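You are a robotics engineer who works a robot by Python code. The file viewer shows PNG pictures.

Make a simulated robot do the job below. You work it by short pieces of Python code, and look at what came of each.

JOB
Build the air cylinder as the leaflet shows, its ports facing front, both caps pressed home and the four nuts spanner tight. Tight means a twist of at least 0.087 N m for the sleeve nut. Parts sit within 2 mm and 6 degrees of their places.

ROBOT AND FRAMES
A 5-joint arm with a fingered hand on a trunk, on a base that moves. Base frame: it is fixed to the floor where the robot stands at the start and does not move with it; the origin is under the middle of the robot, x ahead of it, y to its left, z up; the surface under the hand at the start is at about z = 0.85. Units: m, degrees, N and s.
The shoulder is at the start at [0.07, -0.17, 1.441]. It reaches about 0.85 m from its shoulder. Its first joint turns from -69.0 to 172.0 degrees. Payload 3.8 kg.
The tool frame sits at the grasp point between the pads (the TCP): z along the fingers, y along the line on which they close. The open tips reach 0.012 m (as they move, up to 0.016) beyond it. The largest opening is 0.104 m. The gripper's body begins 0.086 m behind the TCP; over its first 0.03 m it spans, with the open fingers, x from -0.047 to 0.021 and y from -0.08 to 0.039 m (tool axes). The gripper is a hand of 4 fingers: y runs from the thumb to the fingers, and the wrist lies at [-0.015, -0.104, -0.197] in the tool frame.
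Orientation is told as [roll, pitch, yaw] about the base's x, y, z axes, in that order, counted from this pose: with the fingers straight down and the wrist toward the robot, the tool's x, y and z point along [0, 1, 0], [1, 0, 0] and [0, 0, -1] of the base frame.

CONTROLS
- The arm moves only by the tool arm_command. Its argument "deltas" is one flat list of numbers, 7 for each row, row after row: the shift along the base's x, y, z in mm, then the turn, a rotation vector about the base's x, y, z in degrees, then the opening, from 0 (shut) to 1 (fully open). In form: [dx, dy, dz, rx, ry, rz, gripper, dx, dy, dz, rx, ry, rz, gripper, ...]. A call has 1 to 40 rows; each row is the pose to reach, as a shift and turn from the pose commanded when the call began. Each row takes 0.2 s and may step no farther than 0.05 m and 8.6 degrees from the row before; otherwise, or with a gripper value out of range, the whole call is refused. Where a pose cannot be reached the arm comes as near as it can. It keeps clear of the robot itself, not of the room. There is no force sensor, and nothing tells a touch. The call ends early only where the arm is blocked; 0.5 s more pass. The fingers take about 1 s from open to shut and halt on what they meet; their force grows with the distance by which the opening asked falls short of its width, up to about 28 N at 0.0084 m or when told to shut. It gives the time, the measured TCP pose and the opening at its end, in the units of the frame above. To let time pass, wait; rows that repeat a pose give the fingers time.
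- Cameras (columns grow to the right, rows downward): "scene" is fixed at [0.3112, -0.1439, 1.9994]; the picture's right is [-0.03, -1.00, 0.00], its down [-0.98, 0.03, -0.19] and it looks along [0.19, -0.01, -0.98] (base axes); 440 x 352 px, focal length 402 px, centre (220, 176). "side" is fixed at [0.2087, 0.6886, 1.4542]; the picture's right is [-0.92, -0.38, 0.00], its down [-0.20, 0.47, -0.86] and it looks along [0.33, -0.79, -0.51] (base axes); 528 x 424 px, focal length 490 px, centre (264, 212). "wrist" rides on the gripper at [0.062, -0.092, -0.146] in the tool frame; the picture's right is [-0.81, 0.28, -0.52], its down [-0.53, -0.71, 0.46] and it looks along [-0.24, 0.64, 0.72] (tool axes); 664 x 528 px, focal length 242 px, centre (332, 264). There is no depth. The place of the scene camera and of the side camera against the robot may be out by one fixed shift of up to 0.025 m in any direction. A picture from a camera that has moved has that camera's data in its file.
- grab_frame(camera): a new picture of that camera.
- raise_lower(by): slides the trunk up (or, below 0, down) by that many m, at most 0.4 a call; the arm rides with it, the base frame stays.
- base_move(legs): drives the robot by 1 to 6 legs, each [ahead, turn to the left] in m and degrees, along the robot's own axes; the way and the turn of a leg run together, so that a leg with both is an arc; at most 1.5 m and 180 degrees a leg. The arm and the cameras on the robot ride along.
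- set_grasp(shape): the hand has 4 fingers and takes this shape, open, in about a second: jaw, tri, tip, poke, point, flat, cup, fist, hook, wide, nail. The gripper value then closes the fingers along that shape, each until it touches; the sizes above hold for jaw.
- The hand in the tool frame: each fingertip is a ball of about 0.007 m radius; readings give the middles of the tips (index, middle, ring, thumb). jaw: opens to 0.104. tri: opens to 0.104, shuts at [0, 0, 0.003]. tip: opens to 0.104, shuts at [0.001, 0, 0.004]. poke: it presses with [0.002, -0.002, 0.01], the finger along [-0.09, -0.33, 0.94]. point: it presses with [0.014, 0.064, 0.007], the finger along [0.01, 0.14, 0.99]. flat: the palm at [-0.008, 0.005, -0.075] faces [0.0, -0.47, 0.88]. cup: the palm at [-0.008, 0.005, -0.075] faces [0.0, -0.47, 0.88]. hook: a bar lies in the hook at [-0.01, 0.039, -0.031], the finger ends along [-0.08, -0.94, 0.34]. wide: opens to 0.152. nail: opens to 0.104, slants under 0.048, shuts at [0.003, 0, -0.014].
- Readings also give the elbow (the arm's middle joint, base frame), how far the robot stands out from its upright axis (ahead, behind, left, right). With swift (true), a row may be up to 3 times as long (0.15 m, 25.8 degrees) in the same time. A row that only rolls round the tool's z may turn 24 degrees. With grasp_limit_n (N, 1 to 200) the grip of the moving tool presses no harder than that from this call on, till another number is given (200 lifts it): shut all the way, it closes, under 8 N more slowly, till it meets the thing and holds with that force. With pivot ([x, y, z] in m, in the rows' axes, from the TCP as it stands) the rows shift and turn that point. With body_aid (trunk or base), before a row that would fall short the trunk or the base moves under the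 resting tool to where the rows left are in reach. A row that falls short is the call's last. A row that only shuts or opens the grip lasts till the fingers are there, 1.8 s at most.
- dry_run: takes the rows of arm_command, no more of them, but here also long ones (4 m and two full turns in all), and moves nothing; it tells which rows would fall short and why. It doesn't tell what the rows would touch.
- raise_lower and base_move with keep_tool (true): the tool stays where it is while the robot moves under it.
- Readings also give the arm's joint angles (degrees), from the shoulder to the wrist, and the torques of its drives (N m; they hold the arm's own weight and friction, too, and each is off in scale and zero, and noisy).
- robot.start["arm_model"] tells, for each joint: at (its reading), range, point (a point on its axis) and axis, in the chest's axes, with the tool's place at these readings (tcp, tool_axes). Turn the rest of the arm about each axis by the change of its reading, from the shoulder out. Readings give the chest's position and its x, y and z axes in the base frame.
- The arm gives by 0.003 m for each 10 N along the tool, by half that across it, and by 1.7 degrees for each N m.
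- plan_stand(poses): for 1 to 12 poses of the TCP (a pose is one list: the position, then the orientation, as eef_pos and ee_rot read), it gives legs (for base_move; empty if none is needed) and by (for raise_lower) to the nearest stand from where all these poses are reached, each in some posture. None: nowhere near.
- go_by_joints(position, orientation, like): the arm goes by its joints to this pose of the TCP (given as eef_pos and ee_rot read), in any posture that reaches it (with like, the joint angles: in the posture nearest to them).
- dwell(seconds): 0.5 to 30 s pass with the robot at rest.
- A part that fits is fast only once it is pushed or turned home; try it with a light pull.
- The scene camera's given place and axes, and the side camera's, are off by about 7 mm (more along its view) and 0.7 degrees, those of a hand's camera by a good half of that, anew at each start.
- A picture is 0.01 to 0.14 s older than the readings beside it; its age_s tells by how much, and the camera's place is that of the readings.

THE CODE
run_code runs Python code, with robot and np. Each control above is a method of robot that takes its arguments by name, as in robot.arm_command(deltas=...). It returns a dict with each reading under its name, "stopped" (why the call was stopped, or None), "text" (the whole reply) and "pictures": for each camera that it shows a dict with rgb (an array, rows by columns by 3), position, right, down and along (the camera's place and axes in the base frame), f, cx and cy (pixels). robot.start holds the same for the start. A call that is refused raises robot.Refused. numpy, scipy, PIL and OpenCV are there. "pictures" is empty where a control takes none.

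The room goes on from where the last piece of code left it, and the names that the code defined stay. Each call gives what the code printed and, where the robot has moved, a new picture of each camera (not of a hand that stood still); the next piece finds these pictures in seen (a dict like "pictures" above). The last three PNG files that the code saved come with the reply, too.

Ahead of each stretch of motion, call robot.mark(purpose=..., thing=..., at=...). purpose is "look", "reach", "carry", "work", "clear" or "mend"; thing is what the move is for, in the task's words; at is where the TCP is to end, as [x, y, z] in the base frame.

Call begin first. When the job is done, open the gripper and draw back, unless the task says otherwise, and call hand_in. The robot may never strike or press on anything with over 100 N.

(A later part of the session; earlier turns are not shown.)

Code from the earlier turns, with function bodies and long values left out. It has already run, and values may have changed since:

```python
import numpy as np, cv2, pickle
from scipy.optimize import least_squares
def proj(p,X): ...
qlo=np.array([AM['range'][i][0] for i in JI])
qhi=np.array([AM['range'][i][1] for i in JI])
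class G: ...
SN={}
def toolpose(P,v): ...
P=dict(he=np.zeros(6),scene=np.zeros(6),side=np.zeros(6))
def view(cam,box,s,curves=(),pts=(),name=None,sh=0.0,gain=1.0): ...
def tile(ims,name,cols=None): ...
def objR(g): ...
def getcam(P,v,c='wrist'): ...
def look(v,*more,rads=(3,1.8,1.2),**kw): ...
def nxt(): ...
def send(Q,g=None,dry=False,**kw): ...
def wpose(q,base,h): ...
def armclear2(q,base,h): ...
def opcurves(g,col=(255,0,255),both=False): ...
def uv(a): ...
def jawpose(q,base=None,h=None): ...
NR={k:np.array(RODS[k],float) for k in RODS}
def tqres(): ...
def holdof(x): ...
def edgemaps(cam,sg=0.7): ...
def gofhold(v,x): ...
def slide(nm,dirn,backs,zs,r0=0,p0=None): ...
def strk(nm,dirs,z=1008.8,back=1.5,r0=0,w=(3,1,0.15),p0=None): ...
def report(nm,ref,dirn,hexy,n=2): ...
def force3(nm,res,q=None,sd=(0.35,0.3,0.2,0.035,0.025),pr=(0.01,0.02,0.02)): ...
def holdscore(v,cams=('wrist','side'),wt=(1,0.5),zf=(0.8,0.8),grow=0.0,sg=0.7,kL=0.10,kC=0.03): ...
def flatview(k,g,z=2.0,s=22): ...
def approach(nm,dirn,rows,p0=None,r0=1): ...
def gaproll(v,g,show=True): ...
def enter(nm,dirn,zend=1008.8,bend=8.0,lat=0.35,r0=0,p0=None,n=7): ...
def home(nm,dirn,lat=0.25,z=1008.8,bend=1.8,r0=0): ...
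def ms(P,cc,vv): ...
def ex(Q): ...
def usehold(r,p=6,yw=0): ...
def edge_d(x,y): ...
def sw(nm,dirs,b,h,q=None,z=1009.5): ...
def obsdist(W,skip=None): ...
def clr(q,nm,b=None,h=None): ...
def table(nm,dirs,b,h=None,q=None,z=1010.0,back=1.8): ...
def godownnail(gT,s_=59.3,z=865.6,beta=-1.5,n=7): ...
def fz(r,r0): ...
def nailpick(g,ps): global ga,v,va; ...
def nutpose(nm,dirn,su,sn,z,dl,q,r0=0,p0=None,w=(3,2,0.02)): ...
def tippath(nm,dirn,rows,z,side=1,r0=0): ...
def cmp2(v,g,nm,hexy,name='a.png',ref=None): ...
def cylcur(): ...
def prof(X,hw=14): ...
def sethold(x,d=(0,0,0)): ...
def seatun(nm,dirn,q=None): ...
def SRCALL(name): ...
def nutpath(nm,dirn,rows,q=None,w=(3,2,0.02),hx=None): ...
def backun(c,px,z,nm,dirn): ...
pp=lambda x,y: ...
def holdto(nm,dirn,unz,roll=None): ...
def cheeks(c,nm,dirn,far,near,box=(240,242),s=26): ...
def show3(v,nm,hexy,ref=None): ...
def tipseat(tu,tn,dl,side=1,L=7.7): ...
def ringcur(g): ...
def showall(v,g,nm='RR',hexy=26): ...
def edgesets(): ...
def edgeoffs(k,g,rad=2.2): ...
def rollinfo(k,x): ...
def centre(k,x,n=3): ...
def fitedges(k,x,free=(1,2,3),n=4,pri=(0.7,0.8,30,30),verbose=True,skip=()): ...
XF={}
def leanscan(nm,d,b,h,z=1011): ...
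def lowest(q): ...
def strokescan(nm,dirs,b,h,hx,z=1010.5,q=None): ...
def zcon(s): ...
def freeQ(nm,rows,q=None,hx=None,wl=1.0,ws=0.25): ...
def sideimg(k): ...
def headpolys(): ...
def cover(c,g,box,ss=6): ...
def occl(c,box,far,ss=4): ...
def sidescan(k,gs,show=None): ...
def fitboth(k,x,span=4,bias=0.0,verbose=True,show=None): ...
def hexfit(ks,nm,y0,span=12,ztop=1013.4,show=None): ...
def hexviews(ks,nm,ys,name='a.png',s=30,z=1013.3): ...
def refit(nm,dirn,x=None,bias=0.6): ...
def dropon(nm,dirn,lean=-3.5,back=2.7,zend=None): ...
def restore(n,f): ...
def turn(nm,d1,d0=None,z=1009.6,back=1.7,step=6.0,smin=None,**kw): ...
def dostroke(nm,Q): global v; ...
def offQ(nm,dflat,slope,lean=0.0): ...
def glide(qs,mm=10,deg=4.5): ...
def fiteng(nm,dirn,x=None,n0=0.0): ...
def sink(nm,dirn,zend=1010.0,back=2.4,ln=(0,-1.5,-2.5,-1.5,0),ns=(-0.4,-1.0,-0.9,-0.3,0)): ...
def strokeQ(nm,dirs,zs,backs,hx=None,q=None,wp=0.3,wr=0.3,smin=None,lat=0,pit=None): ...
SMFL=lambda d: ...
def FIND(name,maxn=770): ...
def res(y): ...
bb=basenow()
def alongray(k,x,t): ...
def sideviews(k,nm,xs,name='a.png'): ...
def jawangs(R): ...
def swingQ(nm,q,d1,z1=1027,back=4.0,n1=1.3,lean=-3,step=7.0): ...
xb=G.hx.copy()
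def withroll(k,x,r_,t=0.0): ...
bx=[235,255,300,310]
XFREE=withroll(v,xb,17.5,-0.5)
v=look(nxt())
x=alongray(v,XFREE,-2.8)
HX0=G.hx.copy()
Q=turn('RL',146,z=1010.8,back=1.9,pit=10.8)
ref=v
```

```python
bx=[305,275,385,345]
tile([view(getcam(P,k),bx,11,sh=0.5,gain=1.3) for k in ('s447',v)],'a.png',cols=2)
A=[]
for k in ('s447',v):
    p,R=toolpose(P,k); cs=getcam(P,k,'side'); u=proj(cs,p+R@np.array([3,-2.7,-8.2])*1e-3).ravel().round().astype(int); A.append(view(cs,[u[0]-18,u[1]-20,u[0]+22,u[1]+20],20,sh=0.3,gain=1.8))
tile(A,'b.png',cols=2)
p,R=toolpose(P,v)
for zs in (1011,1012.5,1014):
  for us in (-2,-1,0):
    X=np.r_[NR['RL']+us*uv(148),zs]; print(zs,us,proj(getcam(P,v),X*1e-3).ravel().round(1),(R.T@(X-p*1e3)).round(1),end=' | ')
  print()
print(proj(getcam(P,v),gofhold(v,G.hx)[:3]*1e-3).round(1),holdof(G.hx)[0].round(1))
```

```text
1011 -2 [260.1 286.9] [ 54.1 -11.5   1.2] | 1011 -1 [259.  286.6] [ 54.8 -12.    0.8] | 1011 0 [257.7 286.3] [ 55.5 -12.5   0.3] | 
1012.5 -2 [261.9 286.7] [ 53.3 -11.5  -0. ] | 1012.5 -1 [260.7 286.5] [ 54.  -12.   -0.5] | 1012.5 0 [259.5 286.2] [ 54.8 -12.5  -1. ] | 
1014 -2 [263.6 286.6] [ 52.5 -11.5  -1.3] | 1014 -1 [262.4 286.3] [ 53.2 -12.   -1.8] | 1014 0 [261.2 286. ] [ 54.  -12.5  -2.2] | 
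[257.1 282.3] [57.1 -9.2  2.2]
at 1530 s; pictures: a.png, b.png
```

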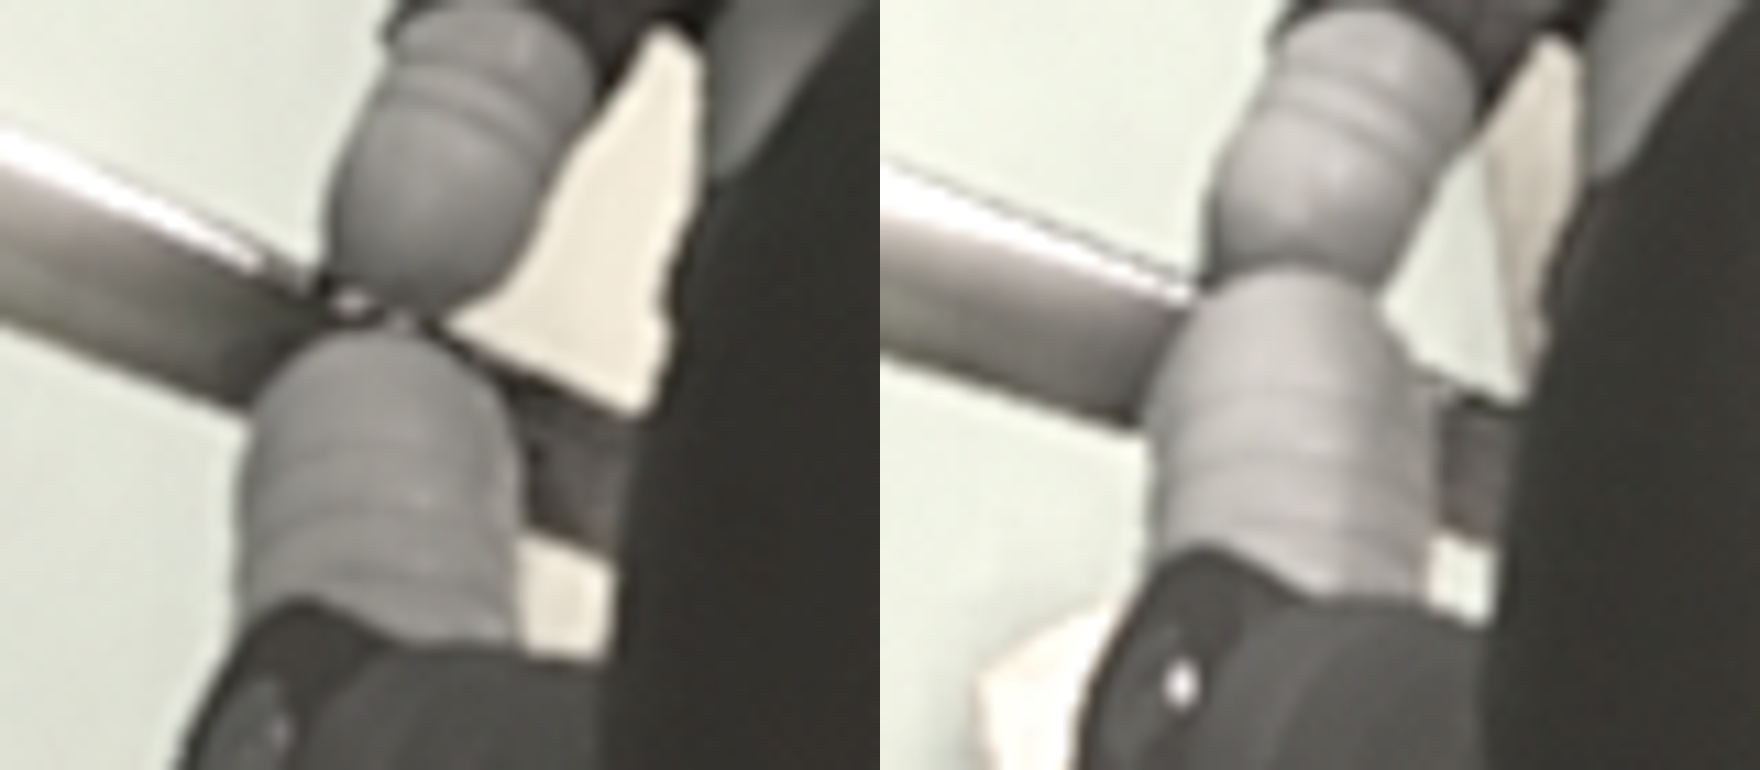

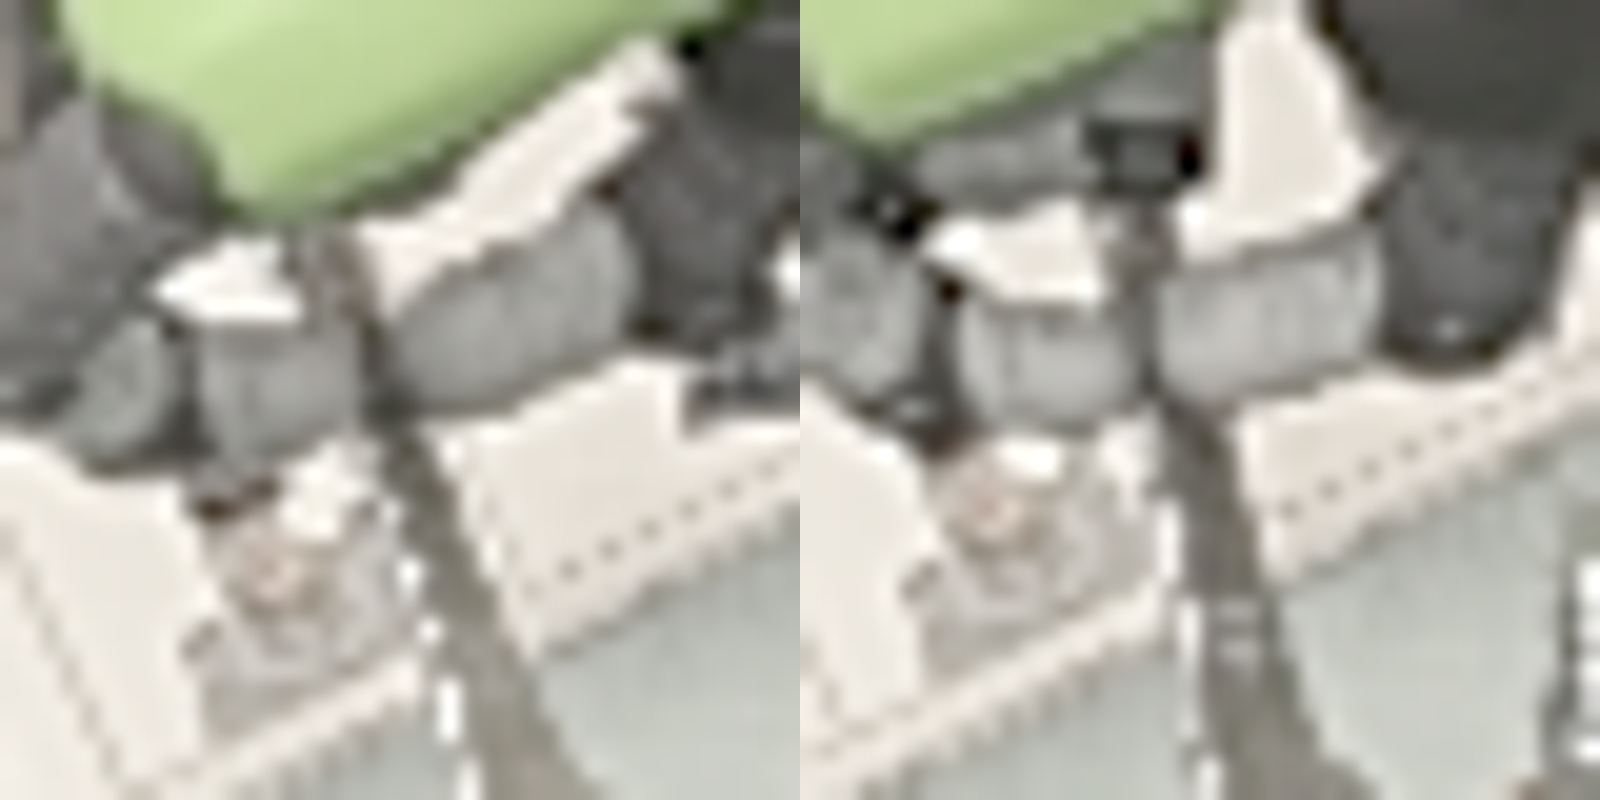

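```python
def holdon(nm,dirn,u,z,x0,pin=None,wy=0.3):
    """the hold that puts the jaw on the nut as seen"""
    x0=np.array(x0,float)
    if pin is not None: x0[4:]=pin
    def f(y):
        sethold(np.r_[y,x0[4:]]); c,a=jawpose(G.q); return np.r_[3*(c-np.r_[NR[nm]+u*uv(dirn),z]),wy*(a[0]-dirn),wy*a[2]]
    s=least_squares(f,x0[:4]); sethold(np.r_[s.x,x0[4:]]); print('hold',G.hx.round(1),seatun(nm,dirn))
holdon('RL',148,-1.0,1012.2,HX0,pin=(-2.6,-6.3)); HX1=G.hx.copy()
Q=turn('RL',122,z=1012.0,back=1.6,step=5.0); ref=v
dostroke('RL',Q); XF[v]=G.hx.copy(); box=show3(v,'RL',125-150,ref); hexviews([v],'RL',(-28,-24,-20),name='a.png')
```

```text
hold [52.3 -9.   6.2 17.1 -2.6 -6.3] [  -1.    -0.  1012.2  148.5   38.5    0.4]
147:s+38 p+6 r+17[4,23] 145:s+38 p+6 r+17[4,22] 140:s+37 p+6 r+17[4,21] 136:s+36 p+6 r+17[4,20] 131:s+35 p+6 r+17[4,18] 127:s+34 p+6 r+17[4,16] 123:s+33 p+6 r+17[4,14] 122:s+33 p+6 r+17[4,14] qe [-11.  43. 108. -88.  43.] step 3.5 self 78
n 180 med|r| 0.12
s452 [-0.62  0.02 -0.95  0.01 -0.   -0.03] +- [0.14 0.11 0.13 0.03 0.04 0.03]
corr mm [1.93 3.56 3.4 ] deg [0.25 0.03 0.15]
[[-4.33 -0.12 -1.42 -1.08 -0.14]
 [-3.51 -0.13 -1.85 -1.03 -0.22]
 [-3.52 -0.23 -2.   -1.04 -0.23]]
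[  3.9   7.6 -12.8   3.7  -6.7 -17.5] 0.0018 model: [  -1.8   -1.4 1013.3  122.    32.8   -0.3]
twist 0.157 +- 0.018 | F tang 3.5 in -3.6 up -2.9 (+-[0.4 0.5 0.6]) left over [-0.88  0.25  0.18  0.02 -0.02]
box [np.int64(238), np.int64(270)]
at 1533 s; pictures: scene, wrist, side, b.png, c.png
```

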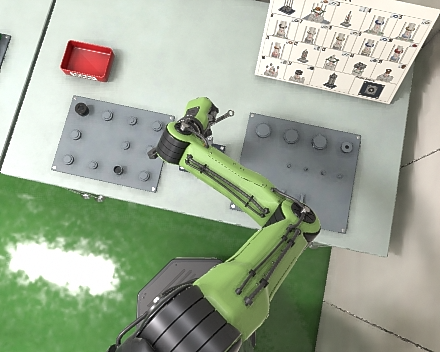

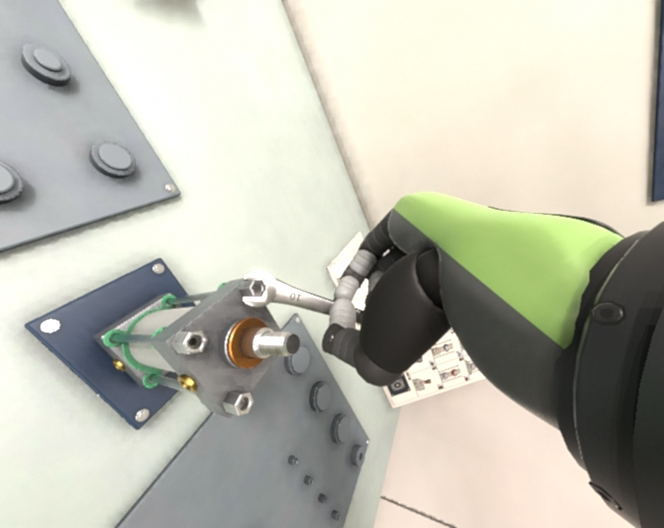

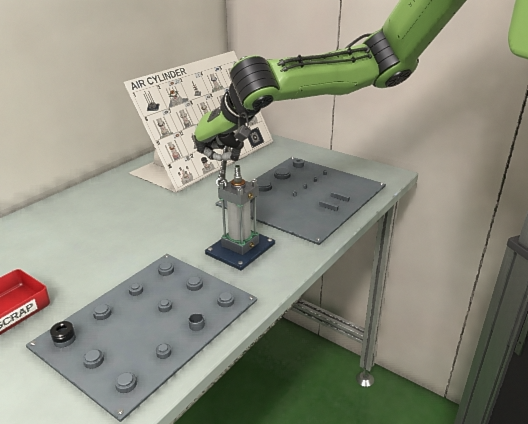

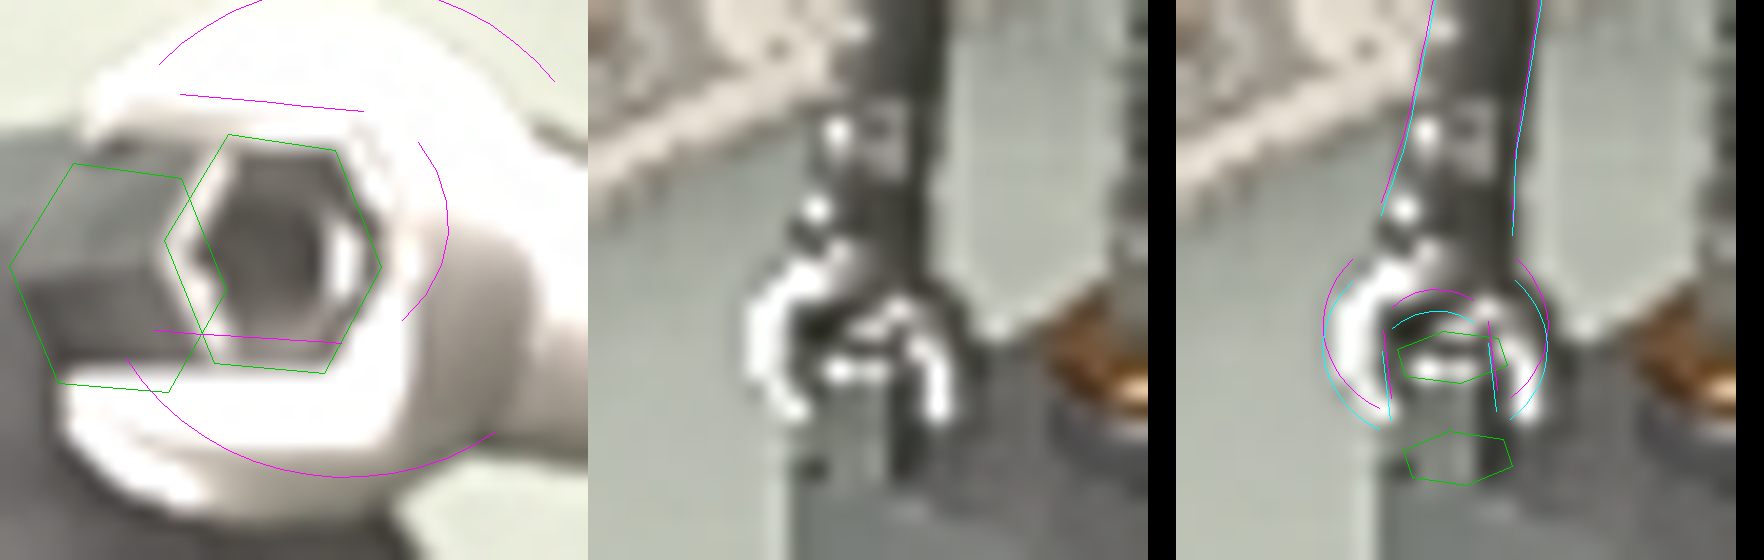

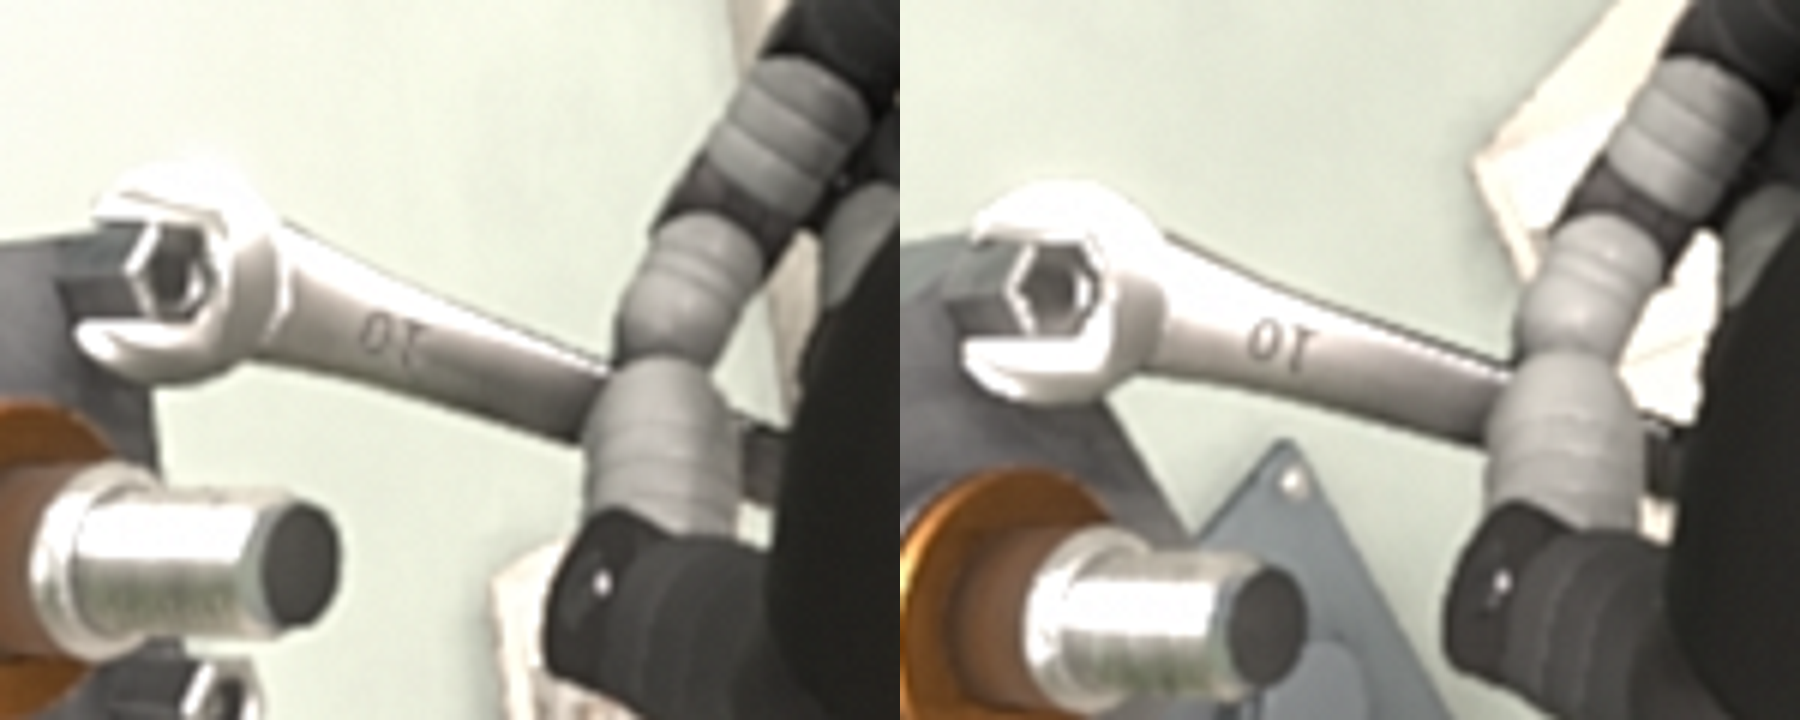

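```python
for n in ['look','snap','toolpose','force3','hexviews','godownnail','nailpick','grip']:
    try:
        s=FIND(n)
        if s: print(s)
        else: SRCALL(n)
    except Exception as e: print(n,'?',e)
```

```text
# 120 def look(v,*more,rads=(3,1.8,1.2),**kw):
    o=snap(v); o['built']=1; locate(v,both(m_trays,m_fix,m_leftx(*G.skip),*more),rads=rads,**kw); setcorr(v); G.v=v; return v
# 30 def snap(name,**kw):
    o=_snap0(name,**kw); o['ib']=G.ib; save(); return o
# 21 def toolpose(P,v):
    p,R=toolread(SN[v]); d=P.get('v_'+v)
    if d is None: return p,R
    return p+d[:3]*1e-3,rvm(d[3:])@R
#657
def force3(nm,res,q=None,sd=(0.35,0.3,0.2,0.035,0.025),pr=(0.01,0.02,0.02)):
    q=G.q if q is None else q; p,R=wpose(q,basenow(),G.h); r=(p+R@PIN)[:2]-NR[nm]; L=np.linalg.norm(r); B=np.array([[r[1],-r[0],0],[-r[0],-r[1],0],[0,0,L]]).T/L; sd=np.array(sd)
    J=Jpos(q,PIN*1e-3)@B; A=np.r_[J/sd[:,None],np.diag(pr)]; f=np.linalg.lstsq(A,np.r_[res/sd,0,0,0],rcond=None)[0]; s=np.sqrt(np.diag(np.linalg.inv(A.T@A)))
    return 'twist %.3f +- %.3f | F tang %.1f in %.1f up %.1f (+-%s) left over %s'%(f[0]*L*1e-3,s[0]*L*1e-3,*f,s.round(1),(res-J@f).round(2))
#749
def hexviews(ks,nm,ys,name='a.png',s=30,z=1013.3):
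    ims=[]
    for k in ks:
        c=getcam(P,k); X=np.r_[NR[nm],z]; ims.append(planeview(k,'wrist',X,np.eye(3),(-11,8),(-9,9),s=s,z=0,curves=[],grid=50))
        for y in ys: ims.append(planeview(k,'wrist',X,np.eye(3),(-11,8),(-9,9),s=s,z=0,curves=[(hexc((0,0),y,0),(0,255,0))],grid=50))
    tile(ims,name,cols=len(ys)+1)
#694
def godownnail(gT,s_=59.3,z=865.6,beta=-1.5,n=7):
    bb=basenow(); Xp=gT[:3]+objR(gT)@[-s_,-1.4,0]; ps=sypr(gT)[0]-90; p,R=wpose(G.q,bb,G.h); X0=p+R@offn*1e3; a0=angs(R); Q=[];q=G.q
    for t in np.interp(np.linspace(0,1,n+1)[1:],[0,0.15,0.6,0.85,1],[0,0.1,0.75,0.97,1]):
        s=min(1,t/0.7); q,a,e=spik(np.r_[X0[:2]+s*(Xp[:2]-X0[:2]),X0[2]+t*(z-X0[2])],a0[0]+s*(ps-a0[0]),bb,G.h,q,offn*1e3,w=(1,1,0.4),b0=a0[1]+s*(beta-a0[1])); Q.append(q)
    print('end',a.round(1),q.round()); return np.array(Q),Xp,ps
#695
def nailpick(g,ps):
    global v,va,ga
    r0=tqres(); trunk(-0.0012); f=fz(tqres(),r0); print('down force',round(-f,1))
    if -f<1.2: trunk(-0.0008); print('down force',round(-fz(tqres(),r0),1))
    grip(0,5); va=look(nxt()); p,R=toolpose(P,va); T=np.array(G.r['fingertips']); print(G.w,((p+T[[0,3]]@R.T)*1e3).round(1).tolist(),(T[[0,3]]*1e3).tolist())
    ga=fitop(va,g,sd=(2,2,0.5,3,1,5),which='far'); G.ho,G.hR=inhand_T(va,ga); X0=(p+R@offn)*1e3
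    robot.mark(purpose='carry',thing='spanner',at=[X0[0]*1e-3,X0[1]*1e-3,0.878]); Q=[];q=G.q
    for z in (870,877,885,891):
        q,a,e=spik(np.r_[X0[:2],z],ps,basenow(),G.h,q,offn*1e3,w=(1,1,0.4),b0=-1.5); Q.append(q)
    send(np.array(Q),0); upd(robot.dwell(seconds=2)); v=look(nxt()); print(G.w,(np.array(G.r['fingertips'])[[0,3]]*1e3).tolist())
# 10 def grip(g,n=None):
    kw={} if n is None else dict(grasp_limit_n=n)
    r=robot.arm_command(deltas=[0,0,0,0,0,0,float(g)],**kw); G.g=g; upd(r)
at 1533 s; pictures: none, as the robot has not moved
```

```python
print(SN[v].keys())
for k in ['s%d'%i for i in list(range(405,453))]:
    o=SN.get(k)
    if o is None: continue
    for key in ('fingertips','tips'):
        r_=o.get('r',o)
        if key in r_: print(k,(np.array(r_[key])[[0,3]].ravel()*1e3).round(1).tolist(),r_.get('gripper_width',r_.get('w')),XF[k].round(1).tolist() if k in XF else ''); break
```

```text
dict_keys(['wrist', 'side', 'scene', 'p', 'R', 'tips', 'q', 'cp', 'cR', 'w', 'ib', 'built', 'tr', 'mask'])
s405 [2.4, 20.0, -13.0, 2.4, -20.7, -14.9] 0.026 
s406 [1.9, 18.2, -13.6, 1.1, -19.4, -14.8] 0.0244 
s407 [4.1, 9.0, -14.6, 3.2, -13.6, -15.9] 0.006 
s408 [3.9, 8.1, -13.7, 3.2, -13.6, -15.9] 0.005 
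s409 [3.9, 8.1, -13.7, 3.2, -13.6, -15.9] 0.005 [57.0, 2.5, 5.4, 0.9, -2.7, -8.2]
s410 [3.9, 8.1, -13.7, 1.6, -12.9, -14.7] 0.005 [56.0, 1.2, 8.4, -1.3, -2.7, -8.2]
s411 [3.9, 8.1, -13.7, 1.6, -12.9, -14.7] 0.0051 [56.3, 4.9, 8.0, -0.4, -2.7, -8.2]
s412 [3.9, 8.1, -13.7, 1.6, -12.9, -14.7] 0.0051 [56.1, 5.6, 2.1, -2.0, -2.7, -8.2]
s413 [3.9, 8.1, -13.7, 1.6, -12.9, -14.7] 0.0052 [56.1, 5.7, -2.4, -4.6, -2.7, -8.2]
s414 [3.9, 8.1, -13.7, 1.6, -12.9, -14.7] 0.0053 [56.0, 3.6, -5.0, -5.8, -2.7, -8.2]
s415 [3.9, 8.1, -13.7, 3.1, -12.6, -14.7] 0.005 [56.5, 3.7, -10.6, -4.6, -2.7, -8.2]
s416 [3.9, 8.1, -13.7, 3.1, -12.6, -14.7] 0.005 [57.3, 2.5, -11.6, -5.3, -2.7, -8.2]
s417 [3.9, 8.1, -13.7, 4.1, -13.2, -15.3] 0.005 
s418 [3.9, 8.1, -13.7, 4.1, -13.2, -15.3] 0.0049 [58.3, 3.4, -13.2, -4.2, -2.7, -8.2]
s419 [3.9, 8.1, -13.7, 2.8, -12.8, -14.3] 0.005 [57.7, 3.7, -17.5, -5.5, -2.7, -8.2]
s420 [3.5, 8.1, -13.3, 3.0, -12.0, -14.9] 0.0038 [57.0, 5.9, 0.2, -16.0, -1.0, -6.6]
s421 [3.3, 18.0, -13.1, 2.1, -20.2, -14.6] 0.0225 
s422 [3.5, 18.0, -12.9, 2.1, -20.2, -14.6] 0.0226 
s423 [3.5, 9.0, -13.6, 3.1, -11.7, -15.7] 0.0054 
s424 [4.7, 9.4, -13.7, 3.1, -11.7, -15.7] 0.005 [56.2, 1.9, 3.1, 0.2, -2.7, -8.2]
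s425 [4.1, 8.0, -13.3, 3.3, -13.4, -15.4] 0.0054 
s426 [4.1, 8.0, -13.3, 3.3, -13.4, -15.4] 0.0054 [56.7, 1.2, 3.5, 1.8, -2.7, -8.2]
s427 [4.1, 8.0, -13.3, 3.3, -13.4, -15.4] 0.0055 [56.7, 1.3, 2.1, 1.1, -2.7, -8.2]
s428 [4.1, 8.0, -13.3, 3.3, -13.4, -15.4] 0.0051 [55.6, -1.5, -3.0, -13.3, -2.7, -8.2]
s429 [4.1, 8.0, -13.3, 2.9, -12.3, -14.5] 0.0045 
s430 [3.5, 7.4, -12.7, 1.5, -12.0, -13.9] 0.0044 [54.3, 4.2, 11.9, 0.9, -2.7, -8.2]
s431 [3.5, 7.4, -12.7, 3.2, -12.0, -15.8] 0.0044 [55.4, 5.6, 14.1, 0.4, -2.6, -8.3]
s432 [3.5, 7.4, -12.7, 3.2, -12.0, -15.8] 0.0044 
s433 [3.5, 7.4, -12.7, 3.2, -12.0, -15.8] 0.0044 [55.2, 5.5, 10.8, -1.0, -2.6, -8.3]
s434 [3.5, 7.4, -12.7, 3.2, -12.0, -15.8] 0.0045 [55.4, 4.8, 10.1, -1.6, -2.6, -8.3]
s435 [3.4, 8.2, -13.0, 1.1, -12.6, -13.6] 0.0042 
s436 [4.1, 8.2, -12.7, 3.3, -12.6, -14.4] 0.004 [55.4, 4.6, 9.0, 4.5, -2.6, -8.3]
s437 [4.1, 8.2, -12.7, 3.3, -12.6, -14.4] 0.0039 [56.0, 4.8, 9.2, 4.9, -2.6, -8.3]
s438 [4.1, 8.2, -12.7, 3.3, -12.6, -14.4] 0.004 [55.5, 4.1, 8.7, 7.2, -2.6, -8.3]
s439 [4.1, 8.2, -12.7, 3.3, -12.6, -14.4] 0.004 [55.4, 5.0, 5.3, 5.2, -2.6, -8.3]
s440 [4.1, 8.2, -12.7, 3.3, -12.6, -14.4] 0.0042 [56.0, 3.6, 3.2, 3.4, -2.6, -8.3]
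s441 [4.1, 8.2, -12.7, 3.3, -13.0, -13.8] 0.0042 [56.2, 3.7, -0.6, 2.1, -2.6, -8.3]
s442 [3.4, 8.0, -13.6, 3.3, -12.0, -15.3] 0.0047 
s443 [3.4, 8.0, -13.6, 1.9, -11.6, -15.3] 0.0047 
s444 [4.4, 7.0, -14.4, 3.2, -12.1, -15.3] 0.0046 [44.0, 4.0, 15.1, -8.0, -2.6, -8.3]
s445 [4.4, 7.0, -14.4, 3.2, -12.1, -15.3] 0.0045 [55.9, -2.0, 13.3, 19.3, -3.1, -8.6]
s446 [4.4, 7.0, -14.4, 3.2, -12.1, -15.3] 0.0034 [55.9, -2.1, 13.3, 20.0, -3.1, -8.6]
s447 [4.4, 7.0, -14.4, 3.2, -12.1, -15.3] 0.0035 [55.9, -2.1, 13.3, 20.0, -3.1, -8.6]
s448 [4.4, 7.0, -14.4, 3.2, -12.1, -15.3] 0.0035 [55.4, -3.8, 10.5, 20.0, -3.1, -8.6]
s449 [5.2, 5.5, -13.3, 3.2, -12.1, -15.3] 0.0025 [55.7, -3.4, 13.5, 32.4, -3.1, -8.6]
s450 [3.8, 6.0, -14.4, 3.2, -12.1, -15.3] 0.0035 [55.7, -3.7, 13.1, 17.5, -3.1, -8.6]
s451 [3.9, 7.6, -12.8, 3.2, -7.9, -17.0] 0.0024 [55.5, -5.1, 10.8, 17.5, -3.1, -8.6]
s452 [3.9, 7.6, -12.8, 3.7, -6.7, -17.5] 0.0018 [52.3, -9.0, 6.2, 17.1, -2.6, -6.3]
at 1533 s; pictures: none, as the robot has not moved
```

```python
c=getcam(P,v); u0=proj(c,gofhold(v,G.hx)[:3]*1e-3).ravel(); ut=u0+np.array([-4.9,2.6]); x0=G.hx.copy()
def f(y):
    x=np.r_[y,x0[4:]]; g=gofhold(v,x); a=jawangs(objR(g)); d=g[:2]-NR['RL']
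    return np.r_[(proj(c,g[:3]*1e-3).ravel()-ut)/0.4,(d@uv(124+90))/0.5,(g[2]-1011.8)/0.7,(a[0]-124)/1.5,a[2]/1.5]
s=least_squares(f,x0[:4]); HX2=np.r_[s.x,x0[4:]]; sethold(HX2); print(HX2.round(1),s.fun.round(1),seatun('RL',124)); XF[v]=HX2.copy(); box=show3(v,'RL',-26,ref); hexviews(['s451',v],'RL',(-1,-22,-26),name='a.png',s=22)
gS=gofhold(v,HX2); RS=objR(gS)
def holdat(q,gS=gS):
    p,R=wpose(q,bb,G.h); RS=objR(gS); t=R.T@RS[:,0]; X=R.T@(gS[:3]+RS@[0,-1.4,0]-p); d=(X[0]-3.0)/t[0]; Y=X-d*t
    y=least_squares(lambda y:(holdof(np.r_[d,y,Y[1:]])[1]-R.T@RS).ravel(),[0,5,10]).x; return np.r_[d,y,Y[1:]]
print(holdat(G.q).round(1))
for rt in (17,12,8,4,0):
    s=least_squares(lambda q:(holdat(q)-[HX2[0],-2,8,rt,0,-8.7])*[3,0.3,0.05,3,5,5],G.q,bounds=(qlo+2,qhi-2)); sethold(holdat(s.x)); print(rt,s.x.round(1),holdat(s.x).round(1),np.round(clr(s.x,'RL')),round(armclear2(s.x,bb,G.h)[0]))
sethold(HX2)
```

```text
[ 54.7 -11.3   7.1  17.7  -2.6  -6.3] [ 0.1 -0.4  0.8 -0.2  0.4  0.2] [   0.4    0.3 1011.6  124.6   33.2    0.4]
box [np.int64(238), np.int64(270)]
[ 55.1 -11.3   7.1  17.7  -2.4  -6.6]
17 [-11.4  42.8 108.3 -86.3  33.2] [54.7 -2.1  1.9 17.   0.  -8.7] [ 4. 17.] 77
12 [-16.2  45.7 110.5 -79.9  38.7] [54.7 -2.1  4.2 12.   0.  -8.7] [ 4. 18.] 77
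8 [-20.4  48.7 111.9 -73.9  44.3] [54.7 -2.   6.7  8.   0.  -8.7] [ 4. 19.] 77
4 [-25.5  52.9 112.7 -66.3  51.9] [54.7 -2.  10.5  4.  -0.  -8.7] [ 4. 20.] 78
0 [-33.3  61.  112.3 -53.9  65.9] [54.7 -1.8 18.   0.  -0.  -8.7] [ 4. 24.] 82
at 1533 s; pictures: b.png, c.png, a.png
```

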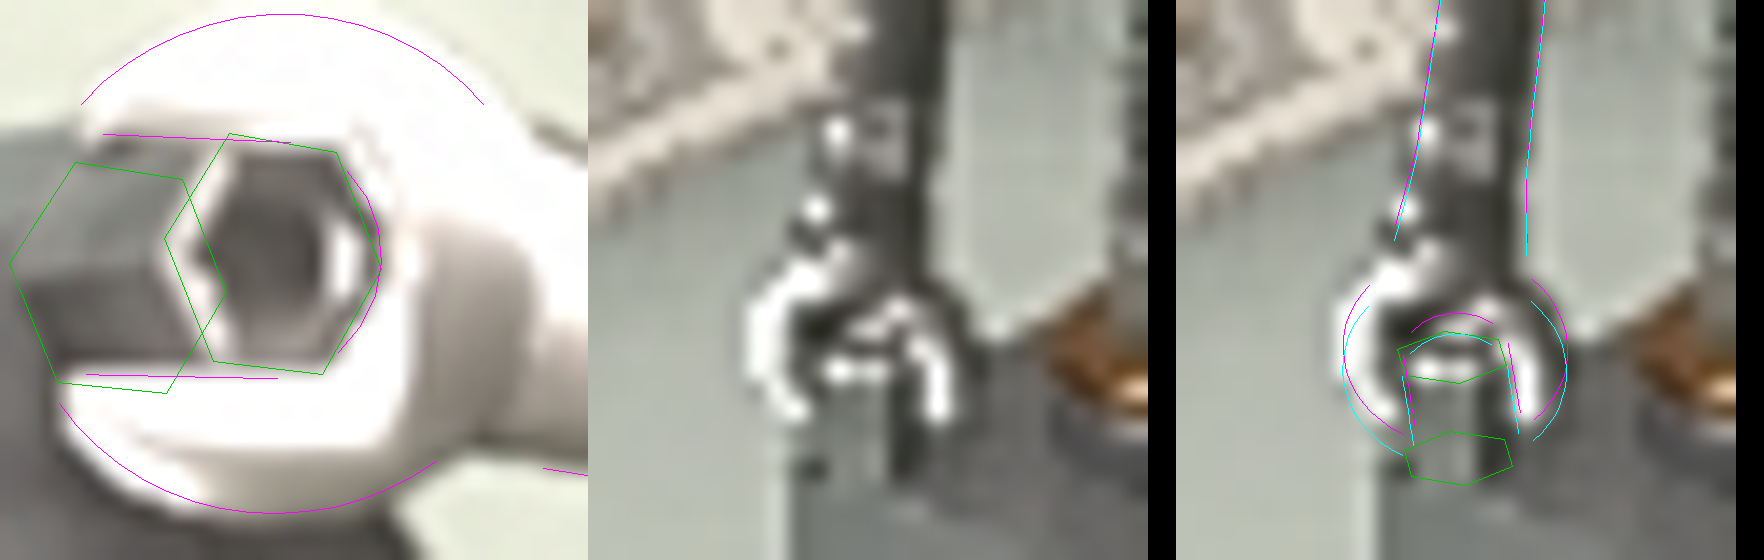

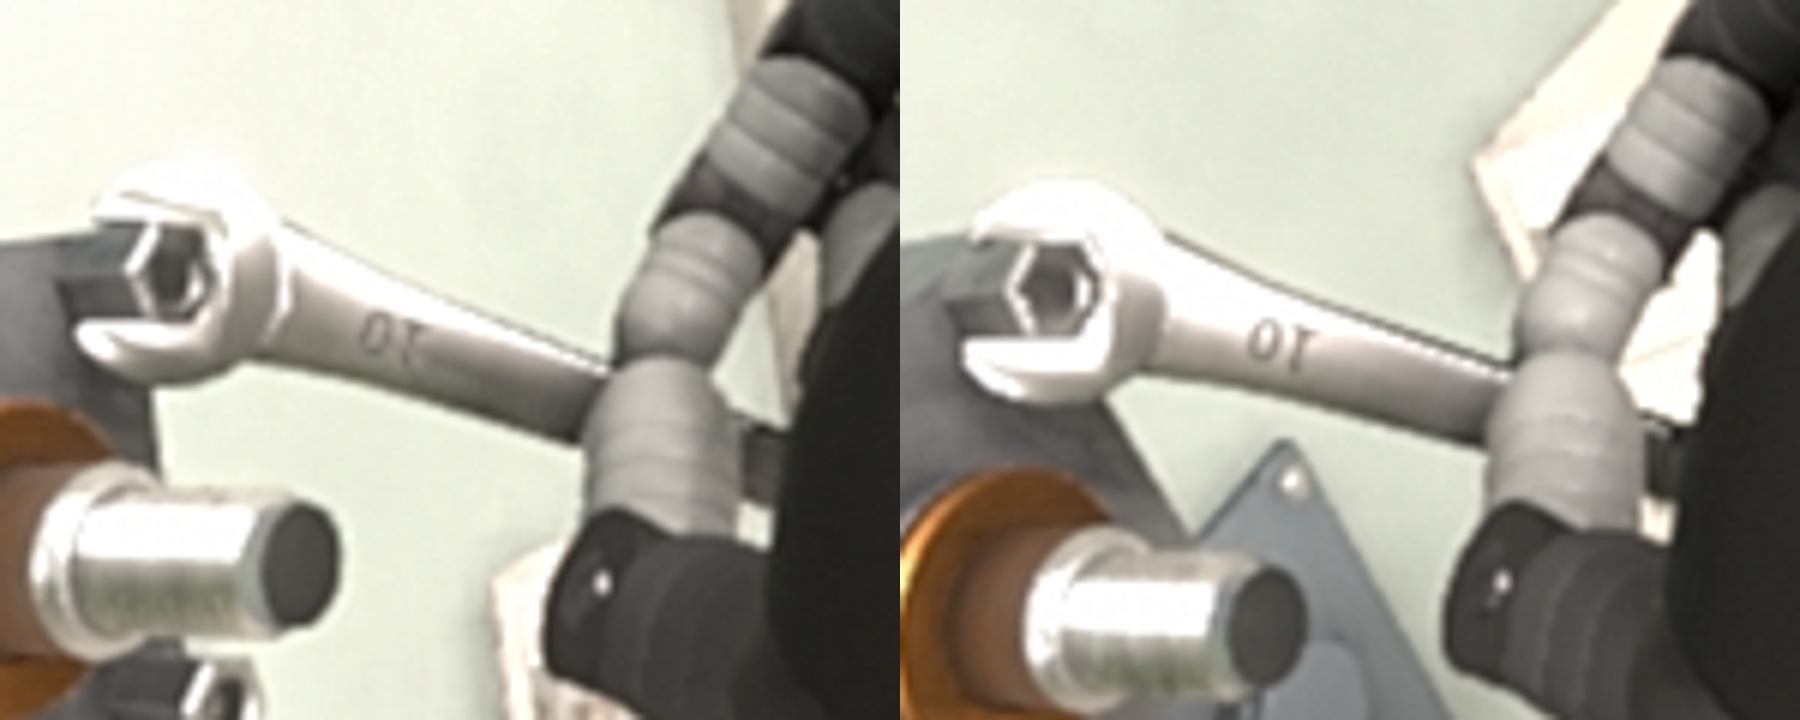

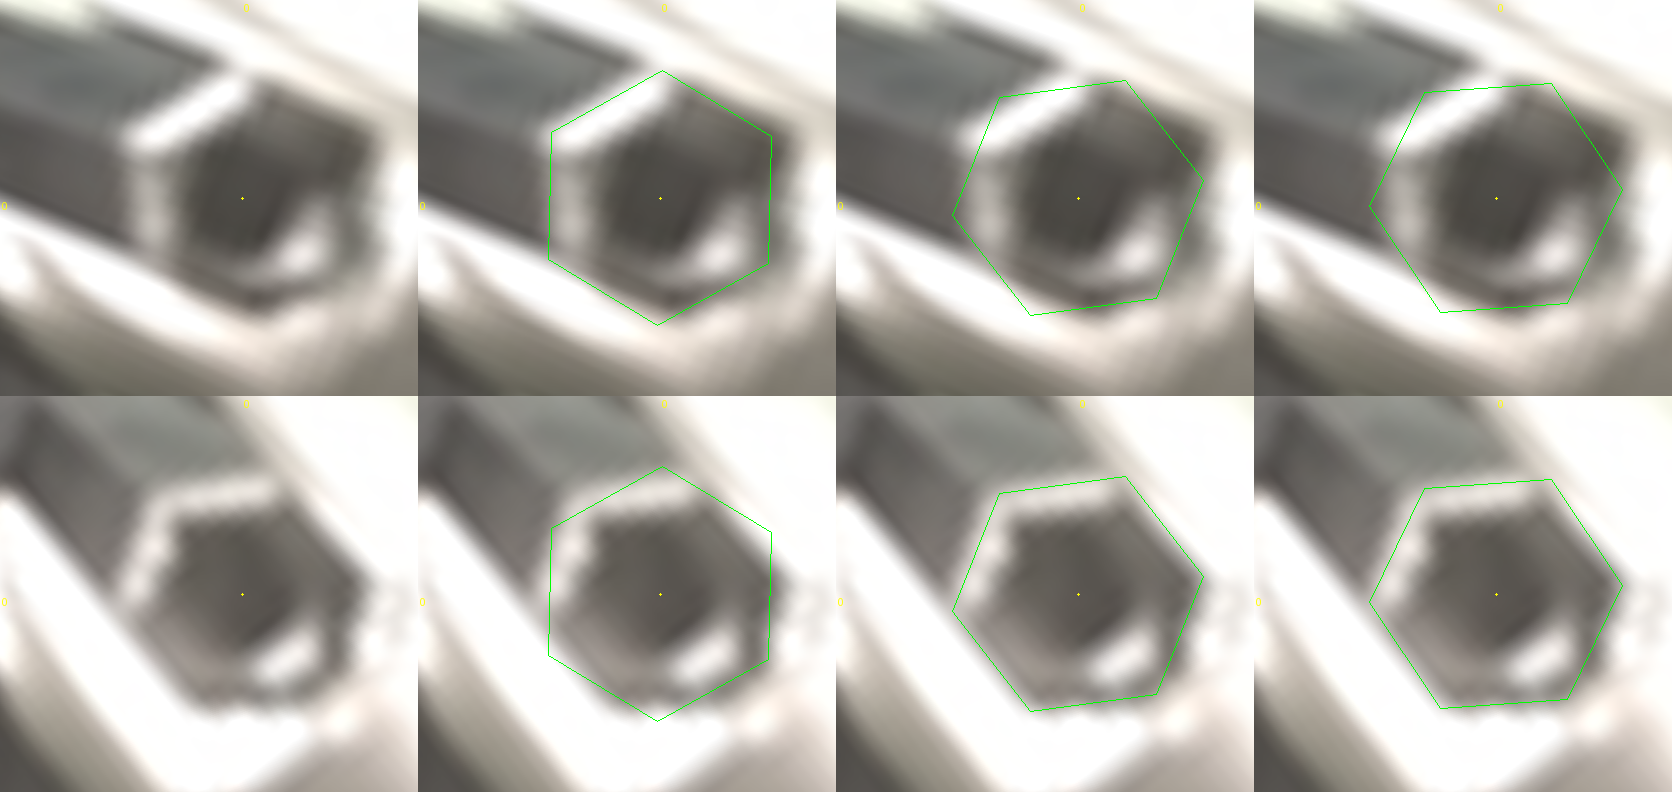

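```python
def qforhold(h,q,wp=0.05):
    s=least_squares(lambda q_:(holdat(q_)-h)*[3,0.6,wp,3,5,5],q,bounds=(qlo+2,qhi-2)); return s.x
h0=holdat(G.q); h1=np.array([55.0,-3.0,7,7.5,-2.9,-10.2]); Q=[];q=G.q
for t,tz in zip((0.1,0.3,0.55,0.8,0.95,1),(0.3,0.6,0.8,0.95,1,1)):
    h=h0+t*(h1-h0); h[5]=h0[5]+tz*(h1[5]-h0[5]); q=qforhold(h,q); Q.append(q)
print(holdat(q).round(1),np.abs(np.diff(np.r_[[G.q],Q],axis=0)).max().round(1))
G.loaded=(G.dp.copy(),G.dR.copy())
robot.mark(purpose='mend',thing='spanner',at=list(wpose(q,bb,G.h)[0]*1e-3)); send(np.array(Q),0); r=tqres(); print(force3('RL',r),np.array(G.r['fingertips'])[[0,3]].ravel()*1e3,G.w)
ref=v; v=look(nxt()); print(holdat(G.q).round(1)); XF[v]=holdat(G.q); sethold(XF[v]); box=show3(v,'RL',-22,ref)
bx=[235,255,385,345]; view(getcam(P,v),bx,11,sh=0.5,gain=1.1,curves=opcurves(gS)).save('a.png')
```

```text
[ 55.   -3.    7.7   7.5  -2.9 -10.2] 4.0
twist 0.133 +- 0.026 | F tang 2.9 in -0.0 up -1.0 (+-[0.6 0.4 0.7]) left over [ 0.13 -0.07 -0.01 -0.    0.  ] [  3.9   7.6 -12.8   3.7  -6.7 -17.5] 0.0018
n 178 med|r| 0.12
s453 [-0.57 -0.88 -0.5  -0.13  0.14 -0.49] +- [0.16 0.12 0.13 0.04 0.05 0.03]
corr mm [0.99 1.19 3.03] deg [-0.11  0.32 -0.78]
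[ 56.7  -3.6   7.4   8.2  -1.5 -11.5]
box [np.int64(242), np.int64(255)]
at 1534 s; pictures: scene, wrist, side, b.png, c.png, a.png
```

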